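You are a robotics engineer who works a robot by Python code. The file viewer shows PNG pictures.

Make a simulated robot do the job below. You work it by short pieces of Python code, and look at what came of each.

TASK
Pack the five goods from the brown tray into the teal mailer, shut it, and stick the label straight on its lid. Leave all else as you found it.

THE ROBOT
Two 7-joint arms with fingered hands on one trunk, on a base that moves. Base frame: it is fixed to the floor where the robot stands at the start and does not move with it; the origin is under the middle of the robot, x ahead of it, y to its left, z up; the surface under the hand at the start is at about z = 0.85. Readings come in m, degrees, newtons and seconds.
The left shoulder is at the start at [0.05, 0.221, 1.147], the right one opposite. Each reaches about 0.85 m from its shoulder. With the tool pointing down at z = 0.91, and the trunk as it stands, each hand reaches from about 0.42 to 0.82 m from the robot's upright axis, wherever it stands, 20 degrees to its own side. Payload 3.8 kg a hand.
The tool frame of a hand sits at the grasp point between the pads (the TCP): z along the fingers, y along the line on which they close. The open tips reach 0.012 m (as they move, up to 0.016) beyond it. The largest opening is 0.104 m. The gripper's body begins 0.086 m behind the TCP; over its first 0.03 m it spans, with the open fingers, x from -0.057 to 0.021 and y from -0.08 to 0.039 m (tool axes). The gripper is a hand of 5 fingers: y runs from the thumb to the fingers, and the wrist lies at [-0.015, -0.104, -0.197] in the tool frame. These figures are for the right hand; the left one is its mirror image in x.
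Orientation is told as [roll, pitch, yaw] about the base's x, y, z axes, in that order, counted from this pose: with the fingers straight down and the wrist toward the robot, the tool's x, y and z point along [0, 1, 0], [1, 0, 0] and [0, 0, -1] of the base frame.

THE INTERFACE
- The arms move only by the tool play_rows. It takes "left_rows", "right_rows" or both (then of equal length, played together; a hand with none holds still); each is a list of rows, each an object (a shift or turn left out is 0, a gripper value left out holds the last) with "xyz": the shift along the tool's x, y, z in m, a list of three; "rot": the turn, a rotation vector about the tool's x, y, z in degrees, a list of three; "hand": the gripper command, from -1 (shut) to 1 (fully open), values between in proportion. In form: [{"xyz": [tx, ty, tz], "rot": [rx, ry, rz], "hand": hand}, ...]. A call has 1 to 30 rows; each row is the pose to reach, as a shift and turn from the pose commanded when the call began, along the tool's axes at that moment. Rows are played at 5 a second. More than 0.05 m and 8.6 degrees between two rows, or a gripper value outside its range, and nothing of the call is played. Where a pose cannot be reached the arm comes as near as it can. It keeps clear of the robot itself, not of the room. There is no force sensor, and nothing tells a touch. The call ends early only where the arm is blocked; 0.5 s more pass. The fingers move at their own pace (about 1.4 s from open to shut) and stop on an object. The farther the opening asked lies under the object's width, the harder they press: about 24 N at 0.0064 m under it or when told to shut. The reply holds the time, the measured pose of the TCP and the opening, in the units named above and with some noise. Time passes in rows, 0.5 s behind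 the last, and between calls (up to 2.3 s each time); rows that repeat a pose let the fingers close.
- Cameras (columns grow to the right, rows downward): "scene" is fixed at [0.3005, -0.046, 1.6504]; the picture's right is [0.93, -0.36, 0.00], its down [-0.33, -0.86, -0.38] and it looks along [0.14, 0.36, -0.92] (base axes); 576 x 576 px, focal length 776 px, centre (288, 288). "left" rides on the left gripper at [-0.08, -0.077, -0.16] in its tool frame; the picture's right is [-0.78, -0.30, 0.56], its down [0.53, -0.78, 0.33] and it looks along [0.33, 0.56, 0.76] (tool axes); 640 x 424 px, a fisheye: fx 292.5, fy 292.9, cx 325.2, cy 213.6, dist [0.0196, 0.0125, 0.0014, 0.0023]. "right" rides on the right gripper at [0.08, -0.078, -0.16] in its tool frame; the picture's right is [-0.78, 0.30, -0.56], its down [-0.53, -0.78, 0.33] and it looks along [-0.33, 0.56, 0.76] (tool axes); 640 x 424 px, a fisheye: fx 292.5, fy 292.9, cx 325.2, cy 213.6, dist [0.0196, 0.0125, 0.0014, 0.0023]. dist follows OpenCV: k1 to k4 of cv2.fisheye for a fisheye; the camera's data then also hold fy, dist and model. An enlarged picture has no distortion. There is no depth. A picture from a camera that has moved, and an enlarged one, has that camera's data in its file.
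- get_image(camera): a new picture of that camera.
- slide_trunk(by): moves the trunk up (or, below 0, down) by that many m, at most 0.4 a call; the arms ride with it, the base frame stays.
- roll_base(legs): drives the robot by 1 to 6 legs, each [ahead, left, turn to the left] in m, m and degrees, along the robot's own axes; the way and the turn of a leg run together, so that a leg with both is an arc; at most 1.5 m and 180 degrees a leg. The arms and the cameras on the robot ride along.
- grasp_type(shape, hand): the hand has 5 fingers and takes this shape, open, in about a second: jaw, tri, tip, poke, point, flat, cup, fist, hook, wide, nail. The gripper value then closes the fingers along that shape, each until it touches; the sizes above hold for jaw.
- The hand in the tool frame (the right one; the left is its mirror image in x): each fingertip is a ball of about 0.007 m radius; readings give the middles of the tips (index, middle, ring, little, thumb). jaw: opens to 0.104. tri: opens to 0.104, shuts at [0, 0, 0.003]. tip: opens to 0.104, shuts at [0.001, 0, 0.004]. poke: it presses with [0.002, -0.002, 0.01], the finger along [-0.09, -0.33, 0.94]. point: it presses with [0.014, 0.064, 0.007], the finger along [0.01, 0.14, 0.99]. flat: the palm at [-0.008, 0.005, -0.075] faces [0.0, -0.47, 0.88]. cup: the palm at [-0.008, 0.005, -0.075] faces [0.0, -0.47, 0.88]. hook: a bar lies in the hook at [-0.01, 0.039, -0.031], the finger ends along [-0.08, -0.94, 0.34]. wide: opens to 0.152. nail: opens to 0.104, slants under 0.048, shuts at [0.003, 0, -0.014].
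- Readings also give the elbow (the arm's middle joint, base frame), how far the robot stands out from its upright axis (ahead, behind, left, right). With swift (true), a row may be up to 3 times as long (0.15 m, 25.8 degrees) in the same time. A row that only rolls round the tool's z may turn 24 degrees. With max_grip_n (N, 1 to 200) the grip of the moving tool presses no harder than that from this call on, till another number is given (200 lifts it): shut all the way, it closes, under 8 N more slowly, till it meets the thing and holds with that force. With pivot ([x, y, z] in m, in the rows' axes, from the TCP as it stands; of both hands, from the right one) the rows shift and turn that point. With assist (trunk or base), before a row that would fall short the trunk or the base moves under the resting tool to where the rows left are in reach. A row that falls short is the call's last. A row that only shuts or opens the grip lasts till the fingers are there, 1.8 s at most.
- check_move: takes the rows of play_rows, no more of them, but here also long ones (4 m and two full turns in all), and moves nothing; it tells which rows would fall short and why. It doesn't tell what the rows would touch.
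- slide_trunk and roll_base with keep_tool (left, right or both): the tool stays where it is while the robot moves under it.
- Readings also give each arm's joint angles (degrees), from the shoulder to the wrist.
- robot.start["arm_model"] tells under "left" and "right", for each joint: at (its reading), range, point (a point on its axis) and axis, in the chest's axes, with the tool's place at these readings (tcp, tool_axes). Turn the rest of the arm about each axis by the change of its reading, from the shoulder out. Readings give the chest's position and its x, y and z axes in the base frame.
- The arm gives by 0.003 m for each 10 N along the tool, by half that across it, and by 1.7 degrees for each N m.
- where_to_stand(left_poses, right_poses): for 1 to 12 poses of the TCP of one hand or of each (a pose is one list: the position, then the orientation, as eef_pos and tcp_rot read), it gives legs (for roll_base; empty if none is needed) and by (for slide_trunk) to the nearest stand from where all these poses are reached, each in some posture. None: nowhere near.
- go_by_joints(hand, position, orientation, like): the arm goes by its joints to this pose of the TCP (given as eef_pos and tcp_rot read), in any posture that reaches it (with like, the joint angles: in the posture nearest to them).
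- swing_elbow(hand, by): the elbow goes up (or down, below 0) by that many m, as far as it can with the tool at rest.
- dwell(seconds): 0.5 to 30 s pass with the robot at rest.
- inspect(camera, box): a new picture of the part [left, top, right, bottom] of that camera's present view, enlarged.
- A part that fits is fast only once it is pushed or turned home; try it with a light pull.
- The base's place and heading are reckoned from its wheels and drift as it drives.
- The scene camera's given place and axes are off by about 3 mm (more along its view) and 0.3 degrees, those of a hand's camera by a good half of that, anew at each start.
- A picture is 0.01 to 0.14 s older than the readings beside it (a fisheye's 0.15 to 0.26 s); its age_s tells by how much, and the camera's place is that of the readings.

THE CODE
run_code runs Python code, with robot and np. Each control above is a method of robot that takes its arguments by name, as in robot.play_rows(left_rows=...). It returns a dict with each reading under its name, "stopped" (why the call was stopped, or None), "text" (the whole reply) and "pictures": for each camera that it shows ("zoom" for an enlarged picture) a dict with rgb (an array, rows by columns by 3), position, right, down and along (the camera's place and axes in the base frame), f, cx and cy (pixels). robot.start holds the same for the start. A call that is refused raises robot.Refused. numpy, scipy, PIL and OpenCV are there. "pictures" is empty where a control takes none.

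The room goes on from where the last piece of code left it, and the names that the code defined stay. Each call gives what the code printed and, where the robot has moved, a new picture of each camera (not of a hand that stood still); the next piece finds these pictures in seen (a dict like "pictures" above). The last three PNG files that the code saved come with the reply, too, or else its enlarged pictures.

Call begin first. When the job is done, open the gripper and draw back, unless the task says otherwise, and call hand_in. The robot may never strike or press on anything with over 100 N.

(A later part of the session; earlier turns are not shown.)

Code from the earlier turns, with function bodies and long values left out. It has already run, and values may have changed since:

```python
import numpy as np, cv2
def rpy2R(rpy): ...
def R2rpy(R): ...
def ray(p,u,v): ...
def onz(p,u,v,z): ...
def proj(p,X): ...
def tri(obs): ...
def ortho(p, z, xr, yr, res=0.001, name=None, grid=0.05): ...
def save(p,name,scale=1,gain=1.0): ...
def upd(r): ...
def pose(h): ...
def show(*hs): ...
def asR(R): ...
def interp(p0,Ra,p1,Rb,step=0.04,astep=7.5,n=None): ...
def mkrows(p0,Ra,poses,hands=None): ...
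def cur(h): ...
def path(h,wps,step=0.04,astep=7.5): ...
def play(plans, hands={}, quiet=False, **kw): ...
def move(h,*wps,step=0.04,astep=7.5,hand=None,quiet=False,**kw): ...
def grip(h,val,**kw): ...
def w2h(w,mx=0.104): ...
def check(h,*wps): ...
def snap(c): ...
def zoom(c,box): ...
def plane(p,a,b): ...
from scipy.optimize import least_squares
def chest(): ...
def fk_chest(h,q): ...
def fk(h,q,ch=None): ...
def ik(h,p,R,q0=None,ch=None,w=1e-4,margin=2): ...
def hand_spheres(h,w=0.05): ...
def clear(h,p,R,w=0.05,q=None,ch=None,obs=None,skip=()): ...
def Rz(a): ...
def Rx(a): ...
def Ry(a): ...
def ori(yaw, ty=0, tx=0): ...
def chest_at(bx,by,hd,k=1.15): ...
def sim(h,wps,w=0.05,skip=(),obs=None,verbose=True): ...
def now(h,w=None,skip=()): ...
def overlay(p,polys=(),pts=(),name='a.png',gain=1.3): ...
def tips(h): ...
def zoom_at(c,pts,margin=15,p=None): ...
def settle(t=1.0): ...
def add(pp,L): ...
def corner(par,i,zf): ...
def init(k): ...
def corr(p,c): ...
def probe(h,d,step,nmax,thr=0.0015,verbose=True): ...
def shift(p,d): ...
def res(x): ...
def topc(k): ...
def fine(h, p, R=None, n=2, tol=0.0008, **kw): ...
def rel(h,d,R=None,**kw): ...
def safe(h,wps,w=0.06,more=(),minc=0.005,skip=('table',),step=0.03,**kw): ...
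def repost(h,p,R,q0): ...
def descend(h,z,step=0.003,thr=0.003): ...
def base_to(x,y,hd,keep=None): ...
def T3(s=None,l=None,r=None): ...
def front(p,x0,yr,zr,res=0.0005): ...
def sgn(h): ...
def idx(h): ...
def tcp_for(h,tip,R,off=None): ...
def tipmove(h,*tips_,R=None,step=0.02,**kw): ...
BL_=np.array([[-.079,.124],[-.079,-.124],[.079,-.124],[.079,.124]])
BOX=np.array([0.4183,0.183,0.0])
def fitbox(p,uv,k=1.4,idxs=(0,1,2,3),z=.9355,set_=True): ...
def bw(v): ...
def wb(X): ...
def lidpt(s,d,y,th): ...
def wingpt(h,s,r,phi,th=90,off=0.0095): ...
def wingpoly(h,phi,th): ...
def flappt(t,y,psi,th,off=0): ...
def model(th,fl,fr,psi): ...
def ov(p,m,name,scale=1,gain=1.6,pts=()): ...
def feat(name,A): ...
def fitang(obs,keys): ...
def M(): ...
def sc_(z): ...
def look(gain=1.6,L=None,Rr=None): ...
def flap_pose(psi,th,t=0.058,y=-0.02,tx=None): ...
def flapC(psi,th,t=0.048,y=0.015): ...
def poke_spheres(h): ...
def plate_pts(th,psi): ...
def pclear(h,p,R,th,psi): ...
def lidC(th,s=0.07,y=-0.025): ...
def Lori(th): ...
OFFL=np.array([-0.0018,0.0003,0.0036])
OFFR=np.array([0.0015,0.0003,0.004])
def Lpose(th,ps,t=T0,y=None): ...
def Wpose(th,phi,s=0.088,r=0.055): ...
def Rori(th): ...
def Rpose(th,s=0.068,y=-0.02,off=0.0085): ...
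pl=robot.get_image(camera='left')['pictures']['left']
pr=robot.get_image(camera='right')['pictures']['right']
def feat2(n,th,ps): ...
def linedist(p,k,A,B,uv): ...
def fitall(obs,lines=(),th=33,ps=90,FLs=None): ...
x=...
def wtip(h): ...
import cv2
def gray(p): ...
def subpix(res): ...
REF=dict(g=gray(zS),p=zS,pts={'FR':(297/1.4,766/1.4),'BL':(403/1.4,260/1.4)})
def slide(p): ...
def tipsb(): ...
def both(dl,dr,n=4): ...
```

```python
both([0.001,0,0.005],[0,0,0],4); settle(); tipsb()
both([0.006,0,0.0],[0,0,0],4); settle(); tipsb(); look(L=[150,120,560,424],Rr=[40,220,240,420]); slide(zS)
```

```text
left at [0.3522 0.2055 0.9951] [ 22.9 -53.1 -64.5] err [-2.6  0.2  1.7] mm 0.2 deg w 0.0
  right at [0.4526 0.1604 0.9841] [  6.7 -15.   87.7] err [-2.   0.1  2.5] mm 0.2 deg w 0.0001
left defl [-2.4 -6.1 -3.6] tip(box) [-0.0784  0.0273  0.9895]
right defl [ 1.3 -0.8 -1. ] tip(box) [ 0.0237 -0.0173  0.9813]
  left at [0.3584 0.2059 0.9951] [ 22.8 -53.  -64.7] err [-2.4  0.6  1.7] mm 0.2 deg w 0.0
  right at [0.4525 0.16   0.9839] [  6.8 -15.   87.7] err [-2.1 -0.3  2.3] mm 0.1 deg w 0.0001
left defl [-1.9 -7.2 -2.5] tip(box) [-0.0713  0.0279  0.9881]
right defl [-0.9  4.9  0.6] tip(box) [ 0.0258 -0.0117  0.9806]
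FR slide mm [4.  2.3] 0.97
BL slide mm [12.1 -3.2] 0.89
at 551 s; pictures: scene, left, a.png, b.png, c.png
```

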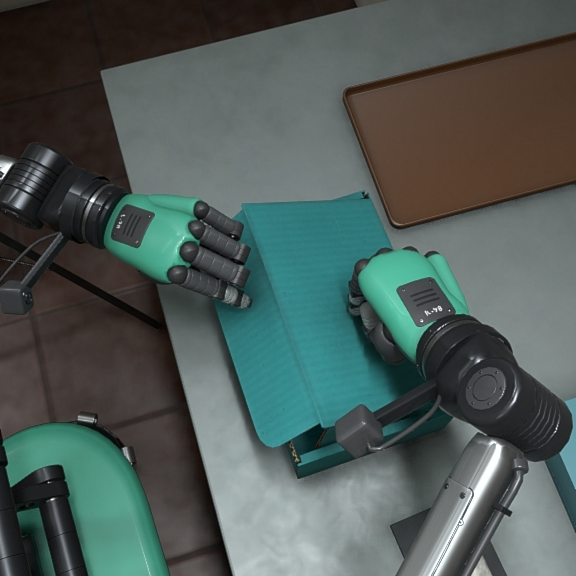

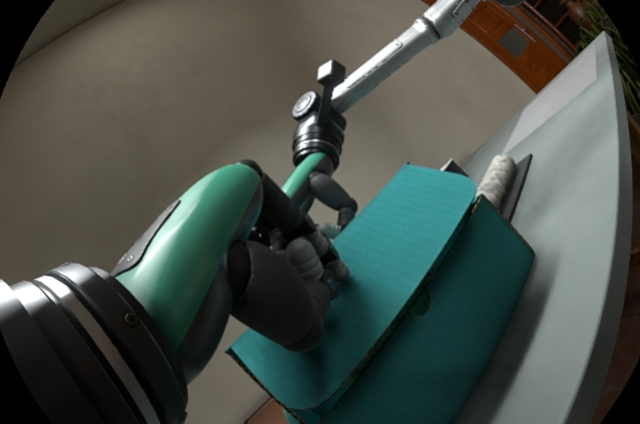

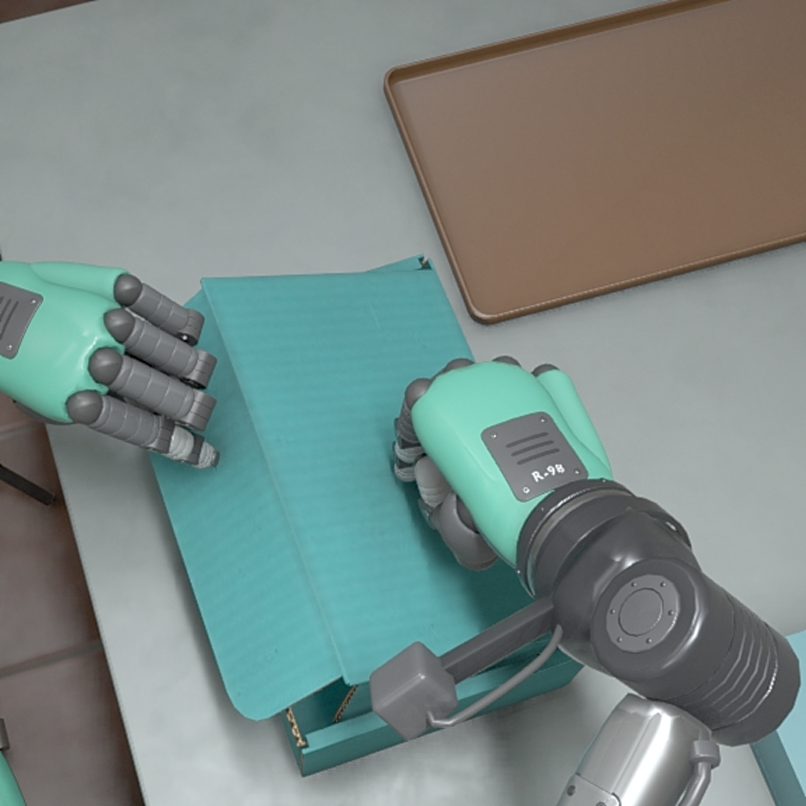

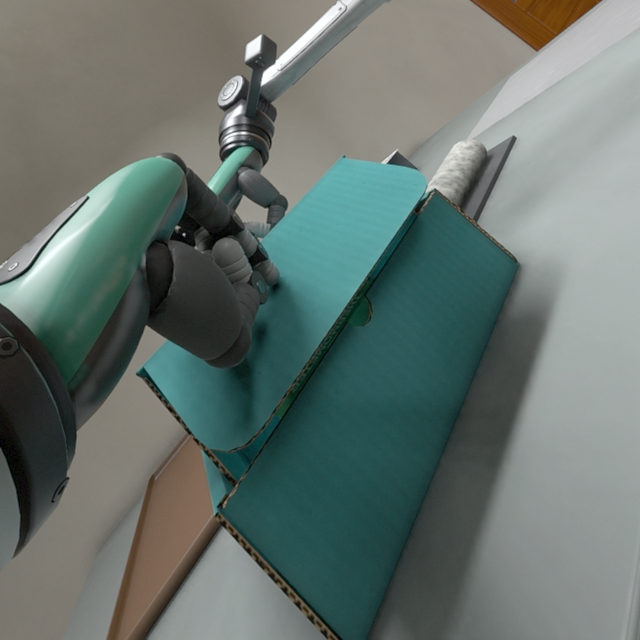

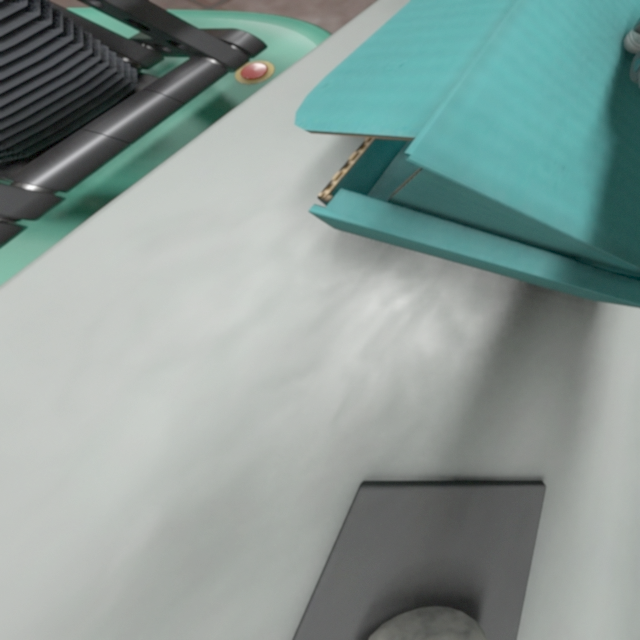

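```python
BOX[:]=[0.434,0.1775,-2.3]
pl_,Rl=cur('left')
wp=[(pl_+np.array(d),Rl) for d in ([-0.006,0,0],[-0.012,0,0.002],[-0.018,0,0.005],[-0.024,0,0.009],[-0.030,0,0.013],[-0.036,0,0.018],[-0.042,0,0.023])]
play({'left':wp}); settle(); tipsb(); look(L=[150,120,560,424],Rr=[40,220,240,420]); slide(zS)
```

```text
left at [0.3178 0.2066 1.0175] [ 22.8 -53.1 -64.6] err [-1.   1.3  1.1] mm 0.2 deg w 0.0
left defl [-1.2 -2.2 -1.9] tip(box) [-0.1184  0.0225  1.0143]
right defl [ 0.8  0.  -0.9] tip(box) [ 0.0166 -0.0161  0.9794]
FR slide mm [3.9 2.3] 0.96
BL slide mm [12.1 -3.2] 0.88
at 554 s; pictures: scene, left, a.png, b.png, c.png
```

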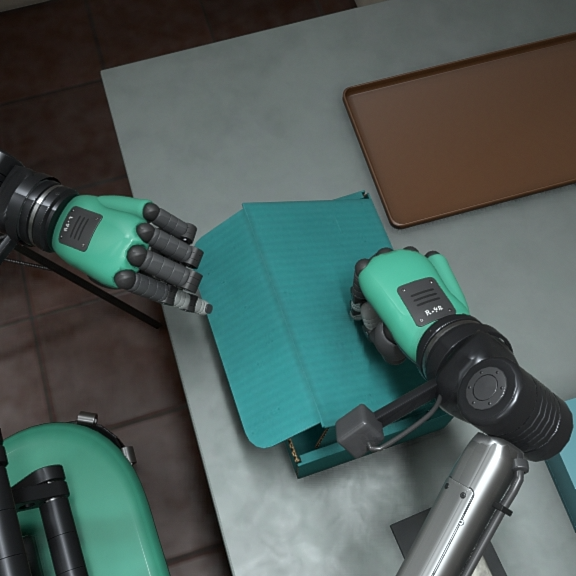

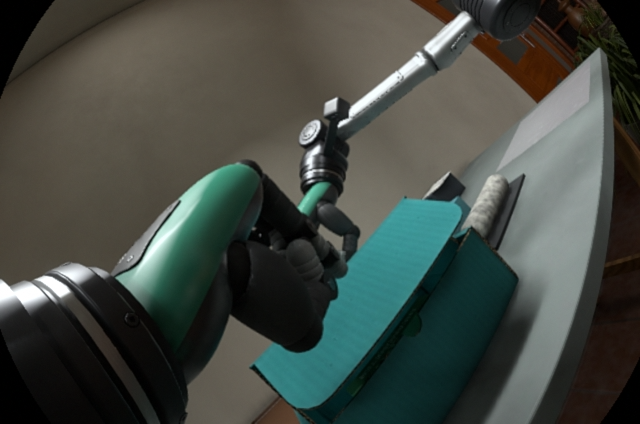

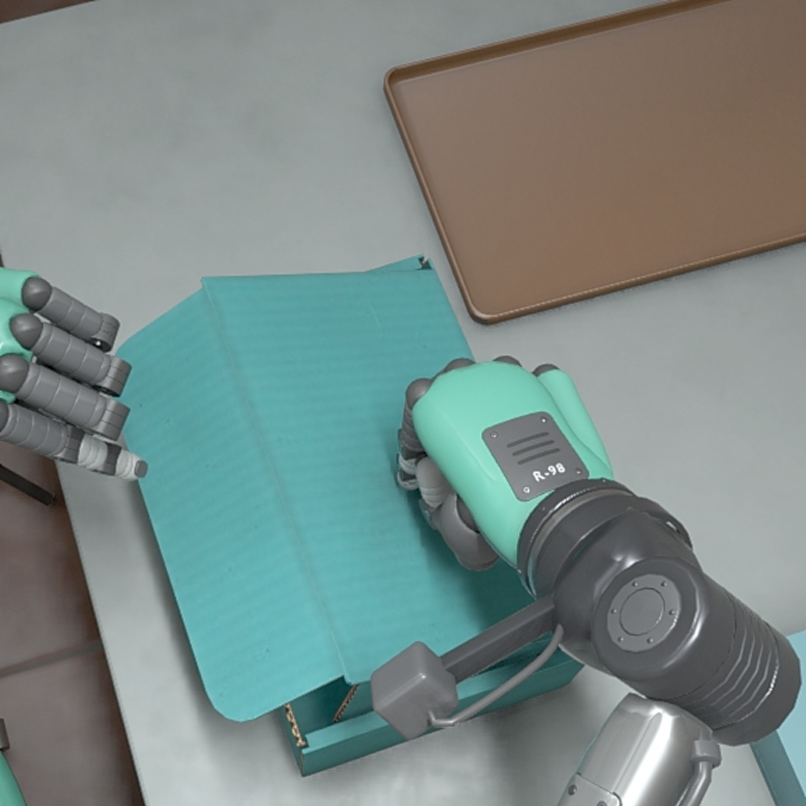

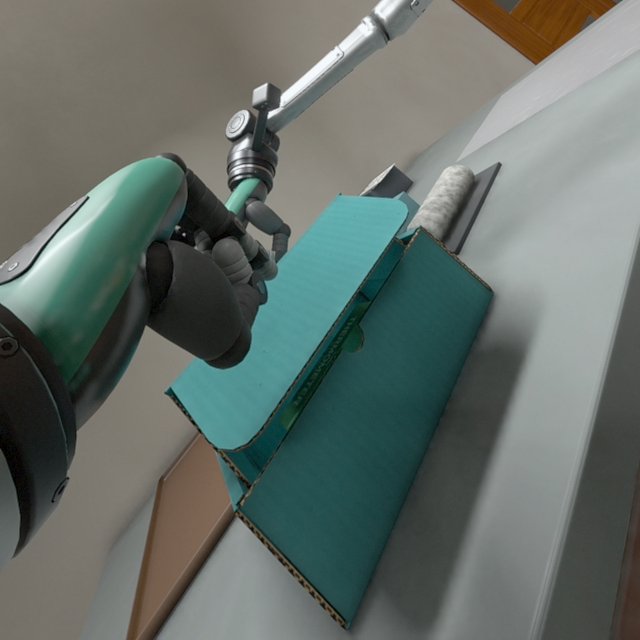

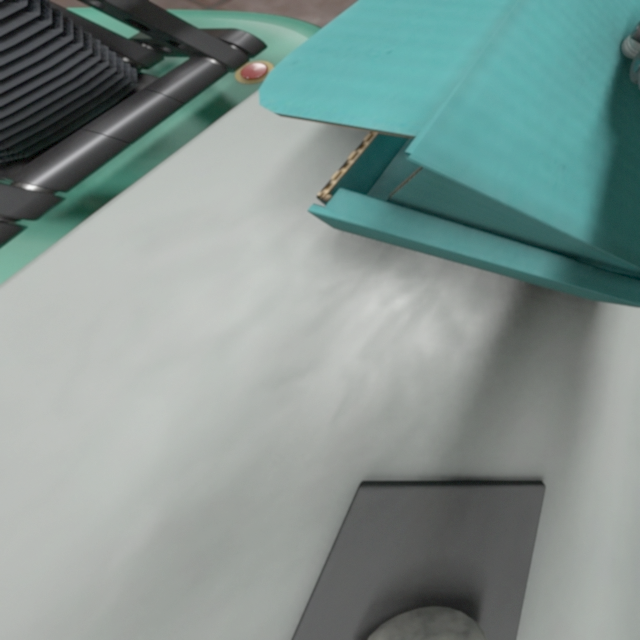

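```python
pr_,Rr_=cur('right')
play({'right':[(pr_+np.array([0.001*i,0,0.0016*i]),Rr_) for i in range(1,6)]}); settle(); tipsb(); look(); 
x=fitall([(zS,1.4,'BL',422,257),(zS,1.4,'FR',301,760)]+[],[],FLs=.08) if False else None
z=zoom('left',[150,120,560,424]); save(z,'b.png',gain=1.6)
```

```text
right at [0.4563 0.16   0.99  ] [  6.8 -15.   87.7] err [-3.3 -0.3  0.4] mm 0.1 deg w 0.0001
left defl [-1.2 -2.2 -1.9] tip(box) [-0.1183  0.0226  1.0142]
right defl [ 2.3 -2.3 -2.5] tip(box) [ 0.0191 -0.0179  0.9886]
at 557 s; pictures: scene, right, a.png, b.png
```

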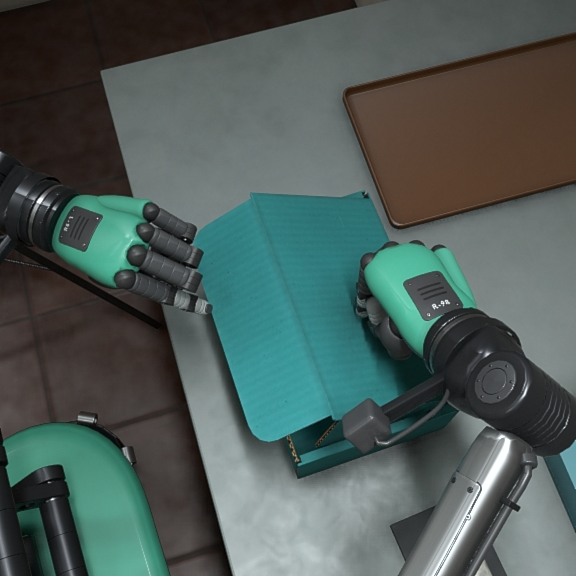

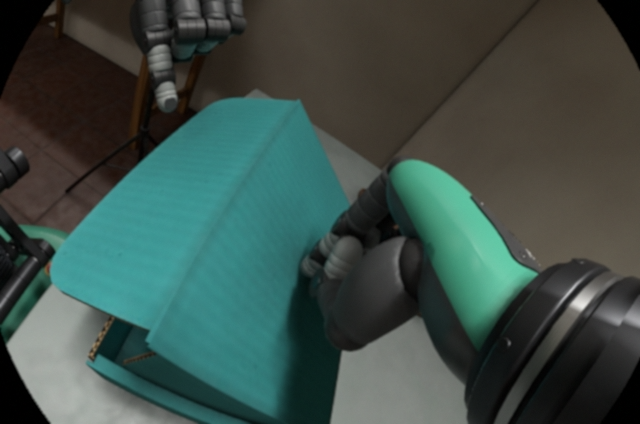

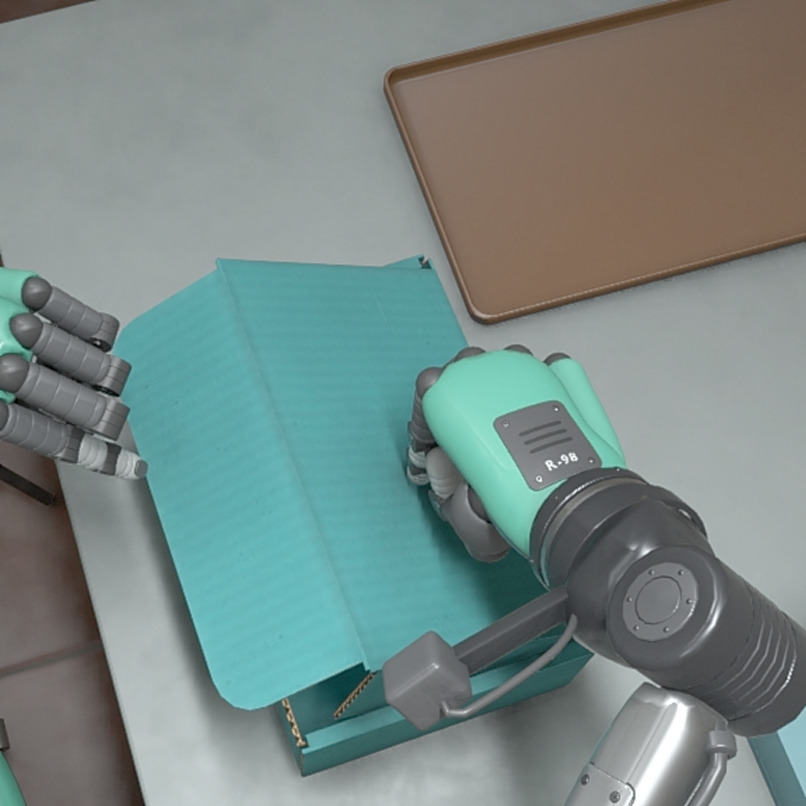

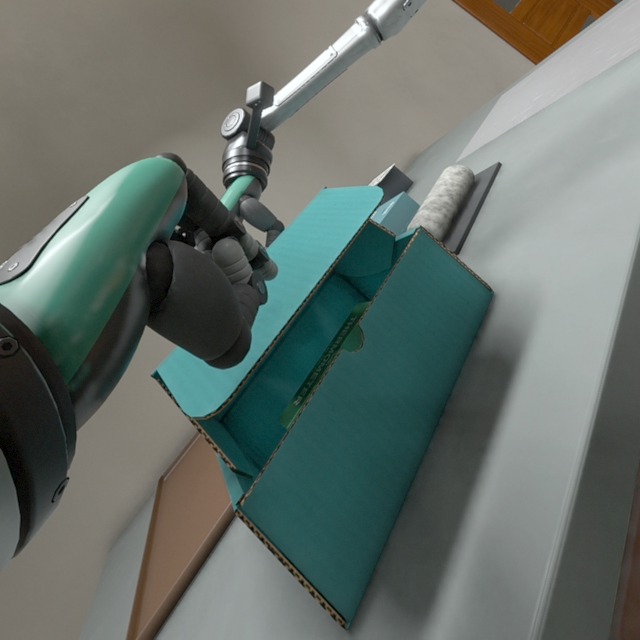

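```python
x=fitall([(zS,1.4,'BL',422,256),(zS,1.4,'FR',301,760),(zS,1.4,'BR',592,650),(zS,1.4,'TL',217,259),(zS,1.4,'TR',369,671)],[(zS,1.4,'tip',(150,500)),(zS,1.4,'tip',(205,665))],th=38,ps=66,FLs=.08)
tipsb()
print(ori(88,7,-15), cur('right')[0], Rpose(36,0.07)[0], Rpose(36,0.025)[0])
```

```text
[ 0.4332  0.1776 -1.7786 37.2055 68.3494  0.076 ] [-2.  2.  4. -2.  1.  6. -1.  0. -2. -5. -0.  0.]
left defl [-1.2 -2.2 -1.9] tip(box) [-0.1172  0.0236  1.0142]
right defl [ 2.3 -2.3 -2.5] tip(box) [ 0.0198 -0.0181  0.9886]
[[-0.9919  0.0652 -0.1086]
 [ 0.0346  0.9642  0.2628]
 [ 0.1219  0.2569 -0.9587]] [0.4596 0.1603 0.9896] [0.4607 0.1553 0.9886] [0.4971 0.1542 0.9622]
at 557 s; pictures: none, as the robot has not moved
```

```python
REF=dict(g=gray(zS),p=zS,pts={'FR':(301/1.4,764/1.4),'BL':(422/1.4,260/1.4)})
wp=[Rpose(36,s,y=y,off=o) for s,y,o in zip(np.linspace(.067,.024,12),np.linspace(-.016,-.006,12),np.linspace(.0085,.007,12))]
play({'right':wp}); settle(); tipsb(); look(L=[150,120,560,424],Rr=[0,60,420,424]); slide(zS)
```

```text
right at [0.4939 0.1666 0.9617] [  6.7 -15.1  84.8] err [-3.6 -1.6  1.3] mm 0.4 deg w 0.0001
left defl [-1.2 -2.2 -1.9] tip(box) [-0.1174  0.0231  1.0141]
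right defl [ 0.5  2.7 -0.3] tip(box) [ 0.0599 -0.0035  0.9586]
FR slide mm [-0. -0.] 1.0
BL slide mm [-0.1 -0. ] 0.99
at 560 s; pictures: scene, right, a.png, b.png, c.png
```

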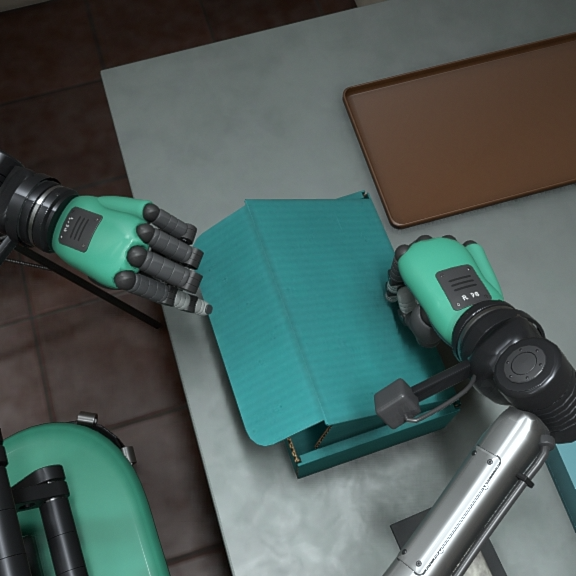

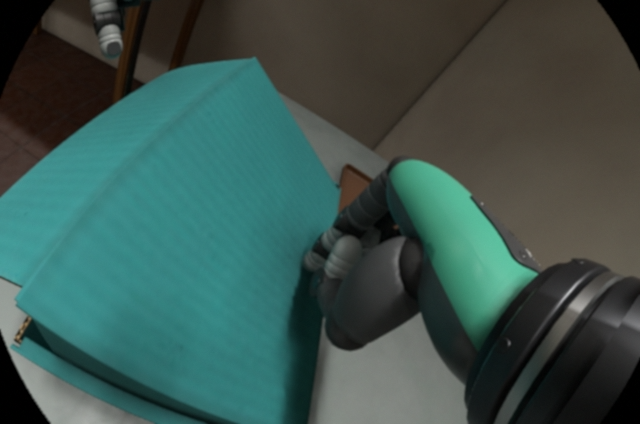

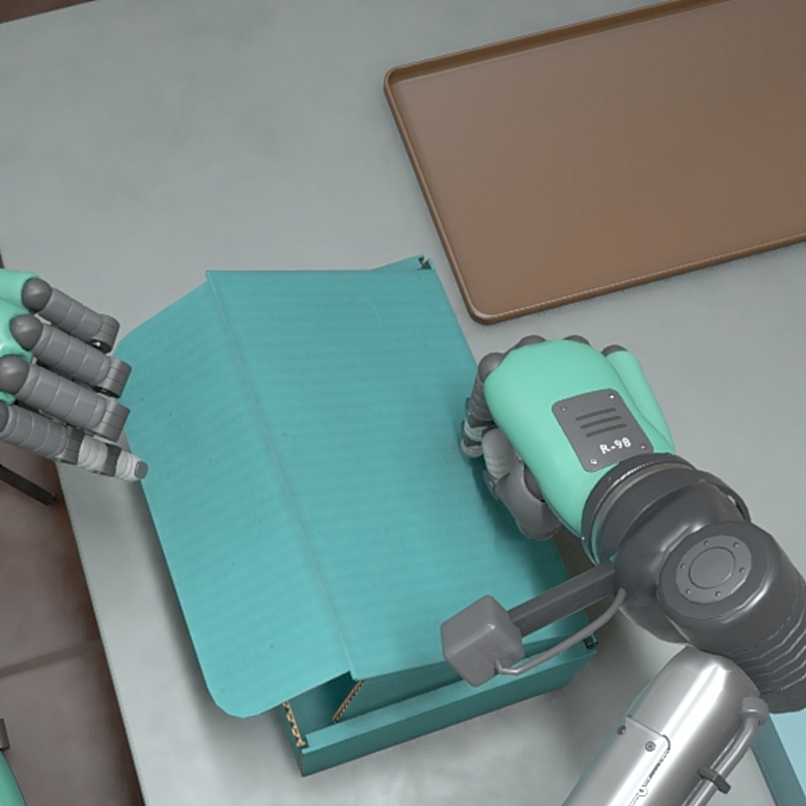

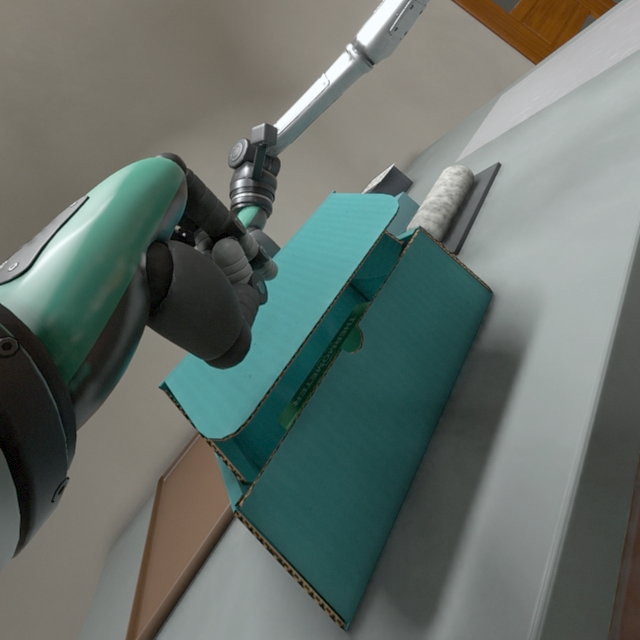

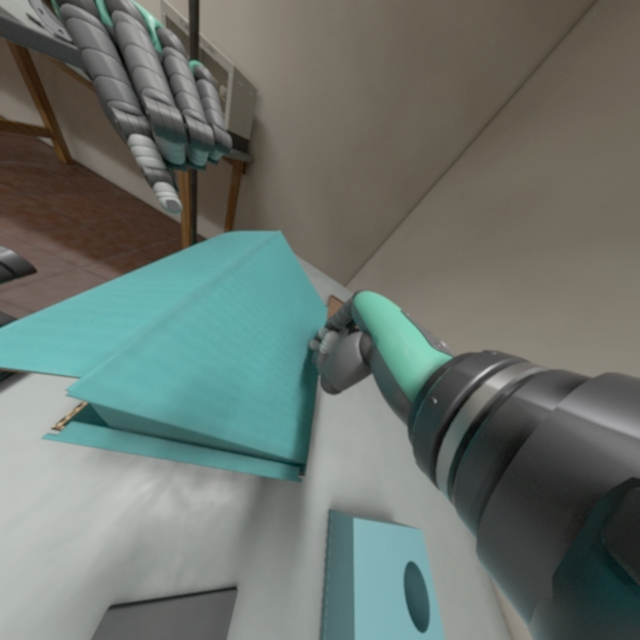

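```python
print(tips('left'))
x=fitall([(zS,1.4,'BL',422,256),(zS,1.4,'FR',301,760),(zS,1.4,'BR',595,652),(zS,1.4,'TL',206,271),(zS,1.4,'TR',354,681)],[(zS,1.4,'tip',(146,500)),(zS,1.4,'tip',(205,680))],th=38,ps=66,FLs=.08)
for th,ps,t in ((35,55,.062),(35,90,.062),(35,110,.06),(27,110,.058)):
    p,R=Lpose(th,ps,t,0.0)
    print(th,ps,np.round(wb(p),3),'tips',np.round([wb(p+R@np.array(v)) for v in tips('left')],3).tolist(), 'thumb base',[np.round(wb(p+R@np.array(v)),3).tolist() for v in ([0,-0.055,-0.07],[0,-0.045,-0.04])], 'wrist',np.round(p+R@[.015,-.104,-.197],3))
```

```text
[[0.3165 0.2044 1.0141]
 [0.2914 0.2381 1.0425]
 [0.2971 0.2542 1.0476]
 [0.3002 0.2666 1.0541]
 [0.2856 0.2256 1.036 ]]
[ 0.4335  0.1773 -1.8542 32.8935 69.8901  0.076 ] [-1.  2.  4. -2. -1.  5. -1.  1. -1. -5. -0.  0.]
35 55 [-0.111  0.003  1.014] tips [[0.836, -0.422, 0.707], [0.844, -0.472, 0.713], [0.856, -0.479, 0.724], [0.865, -0.487, 0.731], [0.833, -0.465, 0.705]] thumb base [[-0.17, 0.069, 1.008], [-0.148, 0.048, 1.0]] wrist [0.184 0.357 1.04 ]
35 90 [-0.092  0.003  0.982] tips [[0.854, -0.422, 0.674], [0.863, -0.472, 0.68], [0.874, -0.479, 0.692], [0.884, -0.487, 0.699], [0.852, -0.465, 0.672]] thumb base [[-0.151, 0.069, 0.975], [-0.129, 0.048, 0.967]] wrist [0.203 0.356 1.008]
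35 110 [-0.073  0.003  0.972] tips [[0.873, -0.422, 0.664], [0.882, -0.472, 0.67], [0.893, -0.479, 0.682], [0.902, -0.487, 0.689], [0.87, -0.465, 0.662]] thumb base [[-0.132, 0.069, 0.965], [-0.11, 0.048, 0.957]] wrist [0.222 0.356 0.998]
27 110 [-0.076  0.003  0.952] tips [[0.894, -0.413, 0.715], [0.903, -0.463, 0.723], [0.914, -0.47, 0.736], [0.923, -0.477, 0.744], [0.892, -0.457, 0.715]] thumb base [[-0.136, 0.068, 0.94], [-0.113, 0.047, 0.934]] wrist [0.214 0.354 0.964]
at 560 s; pictures: none, as the robot has not moved
```

```python
move('left',Lpose(34,52,.060,0.0),step=0.008)
wp=[Lpose(34.5,ps,.060,0.0) for ps in np.arange(56,95,3)]
play({'left':wp}); settle(); tipsb(); look(L=[150,120,560,424]); slide(zS)
```

```text
left at [0.3218 0.1835 1.0161] [ 25.2 -54.4 -69.5] err [-1.3 -0.6  1.3] mm 0.4 deg w 0.0
  left at [0.3427 0.1834 0.981 ] [ 24.5 -54.1 -69.1] err [-1.4 -0.   0.7] mm 0.3 deg w 0.0
left defl [-0.8  0.6 -0.4] tip(box) [-0.0899 -0.0011  0.9795]
right defl [0.4 2.7 0.6] tip(box) [ 0.0591 -0.0038  0.9582]
FR slide mm [-3.2 -0.3] 0.99
BL slide mm [-0.9 -2.2] 0.97
at 566 s; pictures: scene, left, a.png, b.png
```

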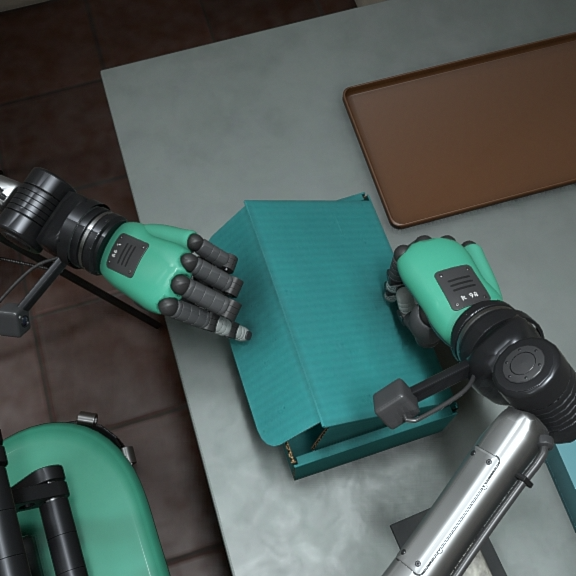

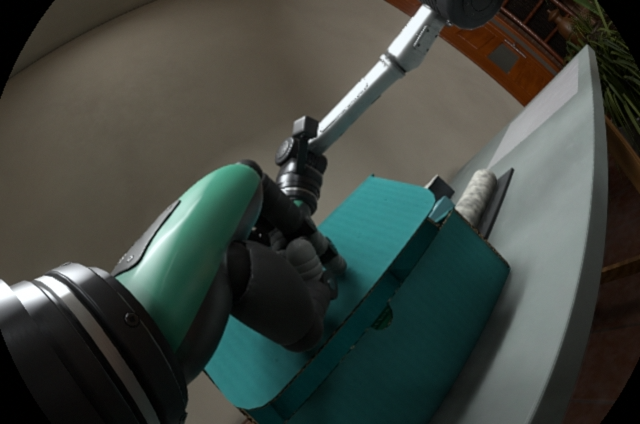

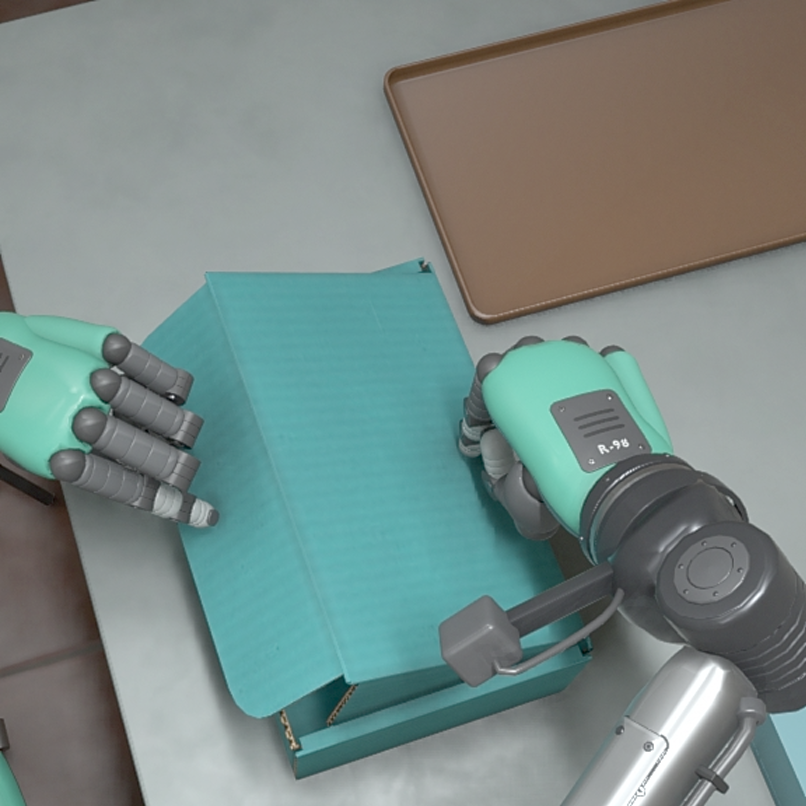

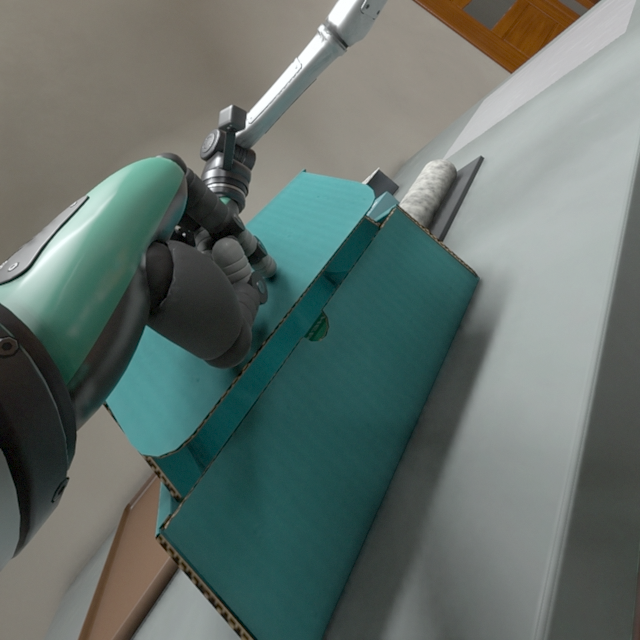

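```python
BOX[:]=[0.4325,0.1765,-2.2]
wp=[Lpose(34.5,ps,.060,0.0) for ps in np.arange(96,109,2)]
play({'left':wp}); settle(); tipsb(); look(L=[150,120,560,424]); slide(zS)
z=zoom('scene',[260,380,400,520]); save(z,'c.png',gain=1.8); zC=sc_(z)
```

```text
left at [0.3562 0.1821 0.9718] [ 24.5 -54.1 -69.6] err [-1.2 -0.5  0.6] mm 0.4 deg w 0.0
left defl [-0.4  1.5 -0.3] tip(box) [-0.0753 -0.0014  0.9709]
right defl [ 0.6 -1.8 -1.2] tip(box) [ 0.0596 -0.0077  0.9595]
FR slide mm [ 1.6 -0.8] 0.98
BL slide mm [ 4.1 -2.8] 0.82
at 568 s; pictures: scene, left, a.png, b.png, c.png
```

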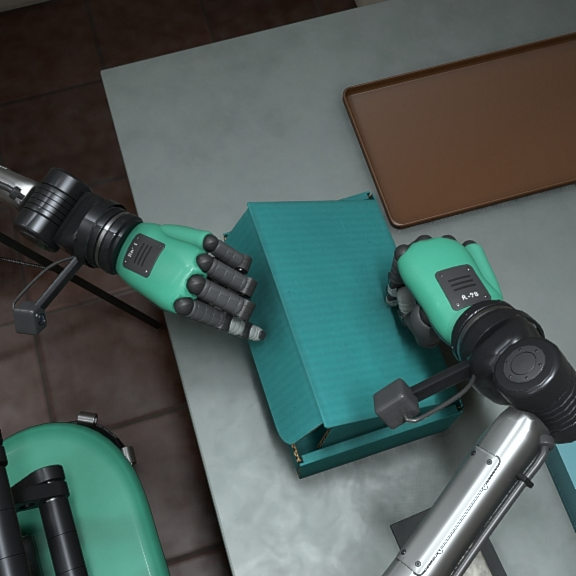

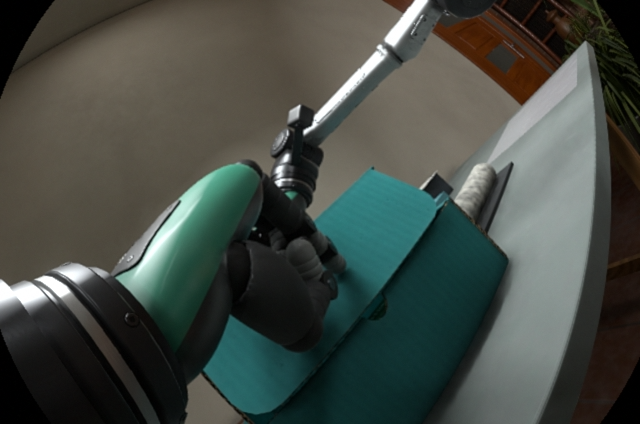

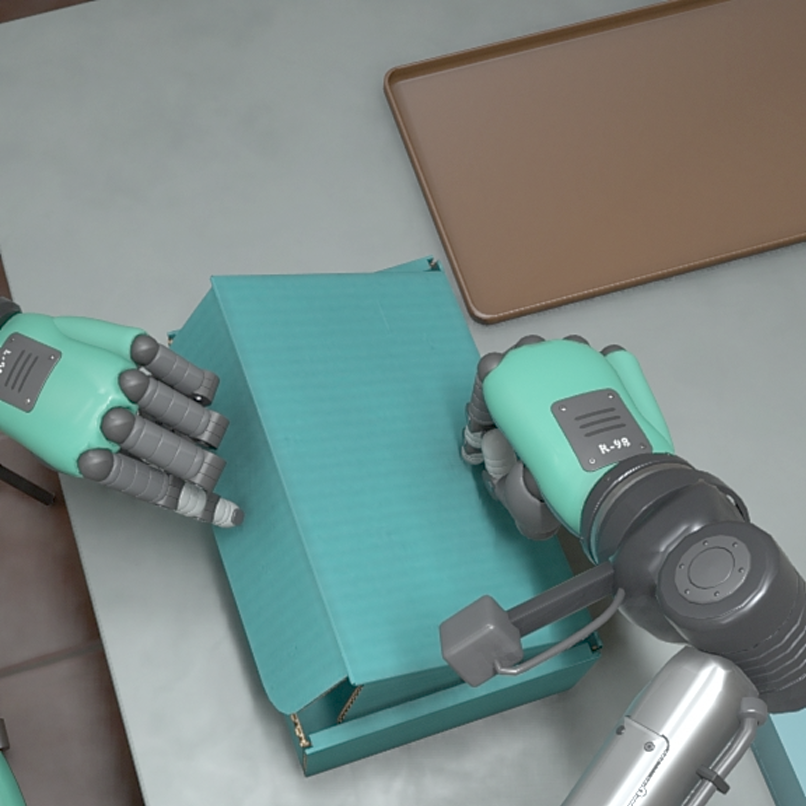

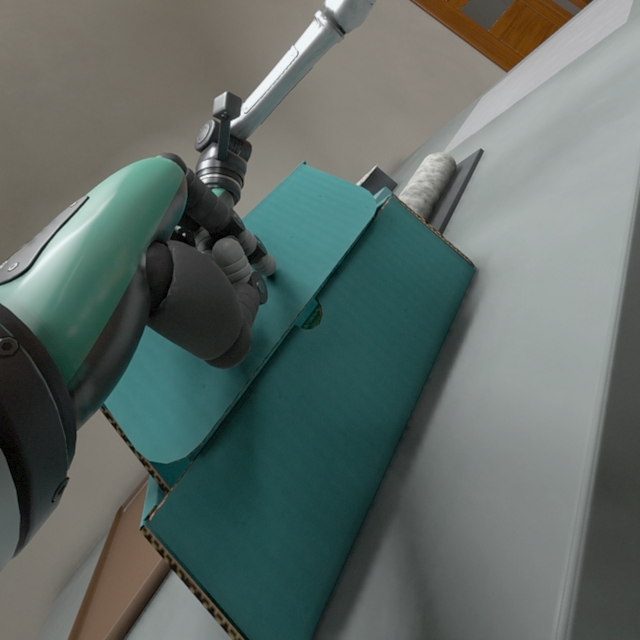

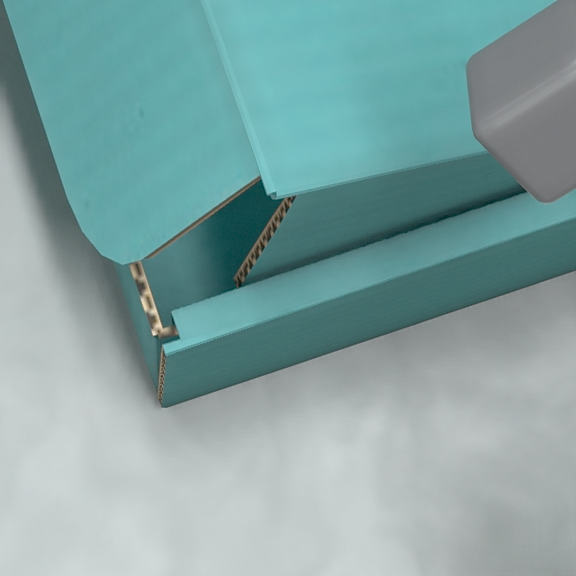

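```python
wp=[Lpose(35,ps,.060,0.0) for ps in (106,103,100,97,94)]
play({'left':wp}); settle(); look(); d=slide(zS); tipsb()
B0=np.array([0.4335,0.1773,-1.85])
def setbox(d):
    P0={'FR':Rz(B0[2])[:2,:2]@BL_[1]+B0[:2],'BL':Rz(B0[2])[:2,:2]@BL_[3]+B0[:2]}
    a=P0['FR']+d['FR']; b=P0['BL']+d['BL']; v=b-a
    BOX[:]=[*(a+b)/2,np.degrees(np.arctan2(v[1],v[0])-np.arctan2(.248,.158))]; print('BOX',BOX)
setbox(d); tipsb()
```

```text
left at [0.3443 0.184  0.9811] [ 24.  -53.9 -69.1] err [-0.9  0.9  0.7] mm 0.2 deg w 0.0
FR slide mm [ 1.7 -0.7] 0.99
BL slide mm [ 4.1 -2.9] 0.82
left defl [-0.4  0.4 -0.4] tip(box) [-0.0877  0.0007  0.9795]
right defl [ 0.4  2.6 -0.5] tip(box) [ 0.0601 -0.0029  0.9594]
BOX [ 0.4364  0.1755 -2.4779]
left defl [-0.4  0.4 -0.4] tip(box) [-0.0916  0.0011  0.9795]
right defl [ 0.4  2.6 -0.5] tip(box) [ 0.0562 -0.0017  0.9594]
at 571 s; pictures: scene, left, a.png
```

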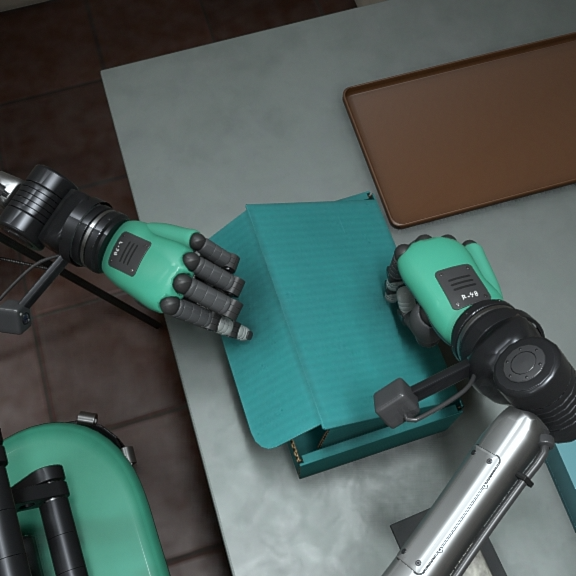

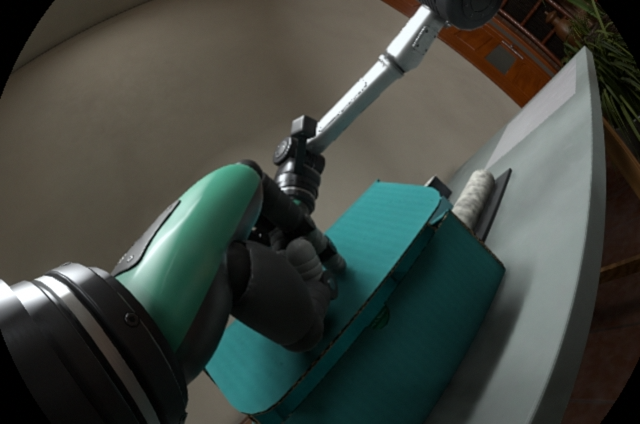

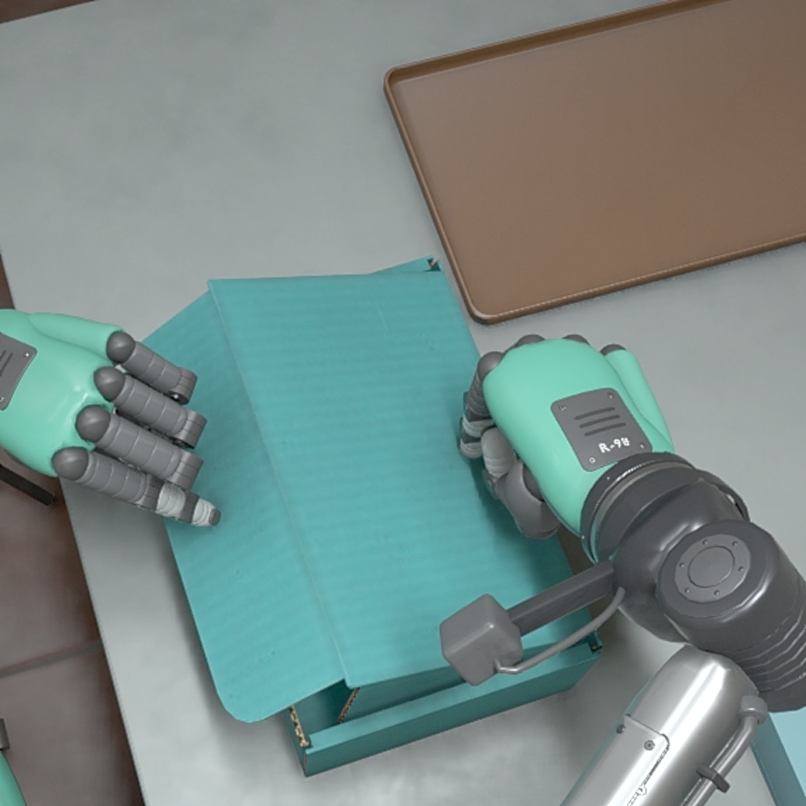

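```python
pl_,Rl=cur('left'); pt,Rt=Lpose(35.5,80,.060,0.0)
both(pt-pl_,[0.0175,-0.001,-0.0095],8); settle(); look(L=[150,120,560,424],Rr=[200,160,420,380]); setbox(slide(zS)); tipsb()
```

```text
left at [0.3367 0.1832 0.9928] [ 23.9 -53.7 -69.2] err [-2.6  0.3  0.2] mm 0.4 deg w 0.0
  right at [0.5119 0.1666 0.9532] [  6.7 -15.1  84.8] err [-3.1 -0.6  2.3] mm 0.4 deg w 0.0001
FR slide mm [ 1.5 -0.8] 0.99
BL slide mm [ 4.  -2.7] 0.84
BOX [ 0.4363  0.1756 -2.4692]
left defl [-1.4 -0.1 -0.8] tip(box) [-0.1002 -0.0005  0.9907]
right defl [0.4 1.8 0.5] tip(box) [ 0.0738 -0.0029  0.9499]
at 574 s; pictures: scene, right, left, a.png, b.png, c.png
```

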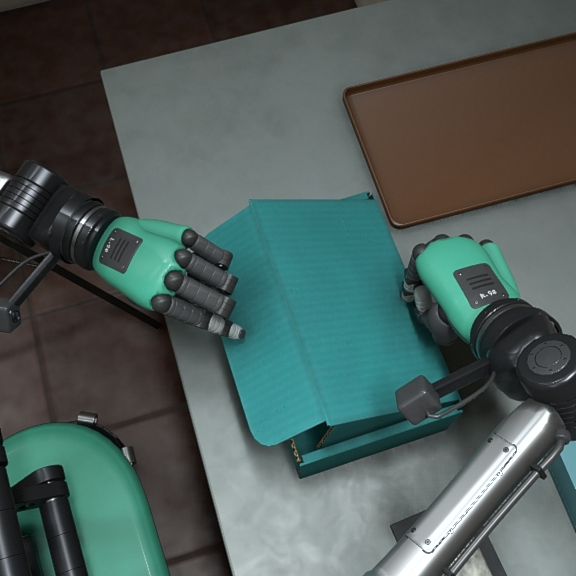

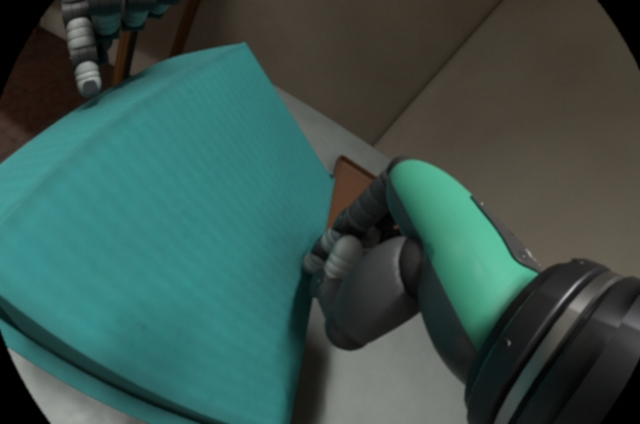

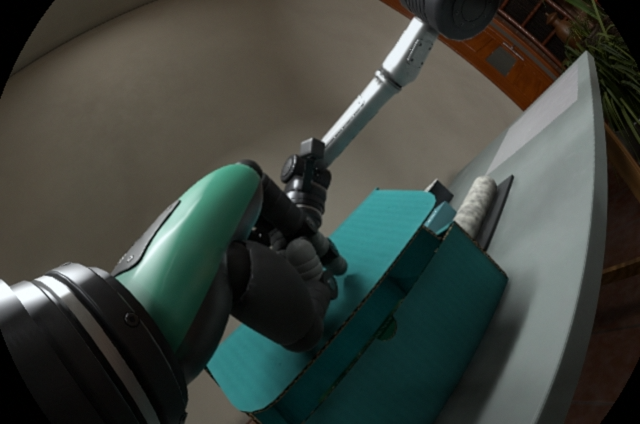

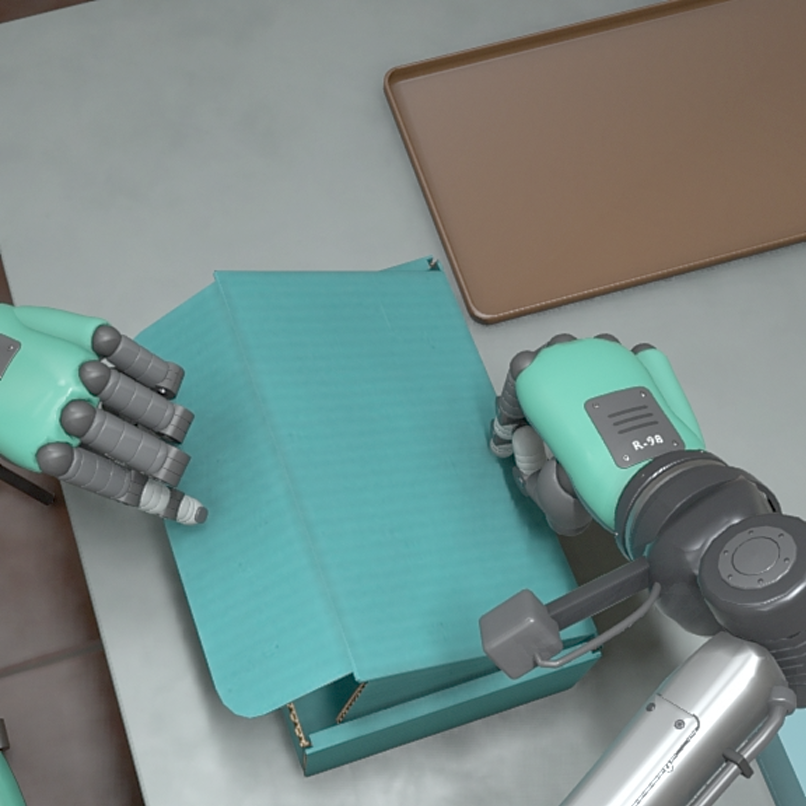

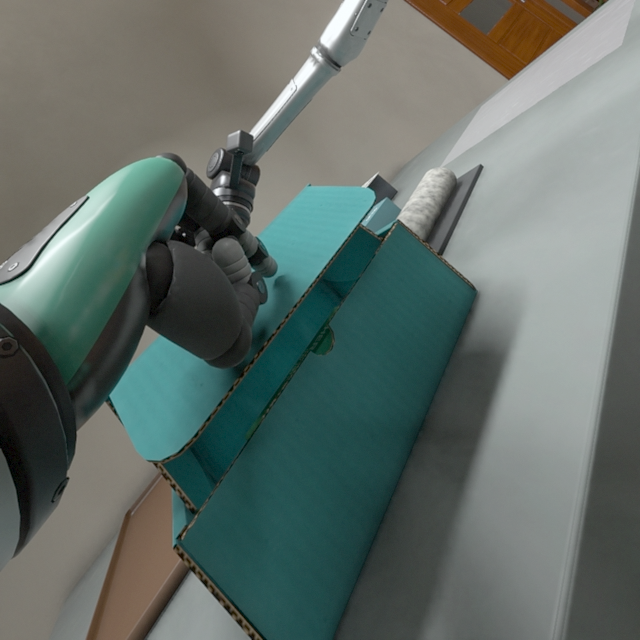

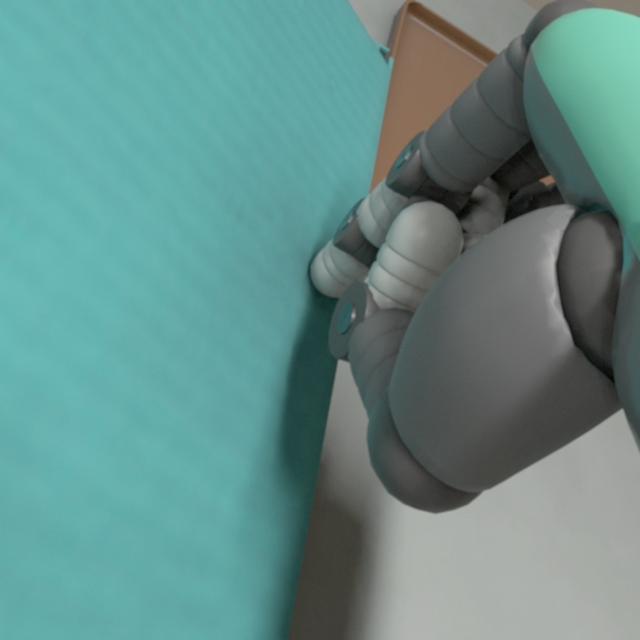

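```python
wp=[Lpose(36,ps,.060,0.0) for ps in np.arange(83,108,3)]
play({'left':wp}); settle(); look(L=[150,120,560,424]); setbox(slide(zS)); tipsb()
z=zoom('scene',[260,380,400,520]); save(z,'c.png',gain=1.8); zC=sc_(z)
```

```text
left at [0.3589 0.1812 0.9783] [ 23.  -53.3 -68.9] err [-2.3 -0.8  2.6] mm 0.3 deg w 0.0
FR slide mm [ 1.8 -2.1] 0.98
BL slide mm [ 4.  -3.8] 0.83
BOX [ 0.4364  0.1744 -2.3744]
left defl [0.2 2.9 0. ] tip(box) [-0.0757 -0.0005  0.9785]
right defl [ 2.2 -6.8 -3.9] tip(box) [ 0.0724 -0.0098  0.9523]
at 578 s; pictures: scene, left, a.png, b.png, c.png
```

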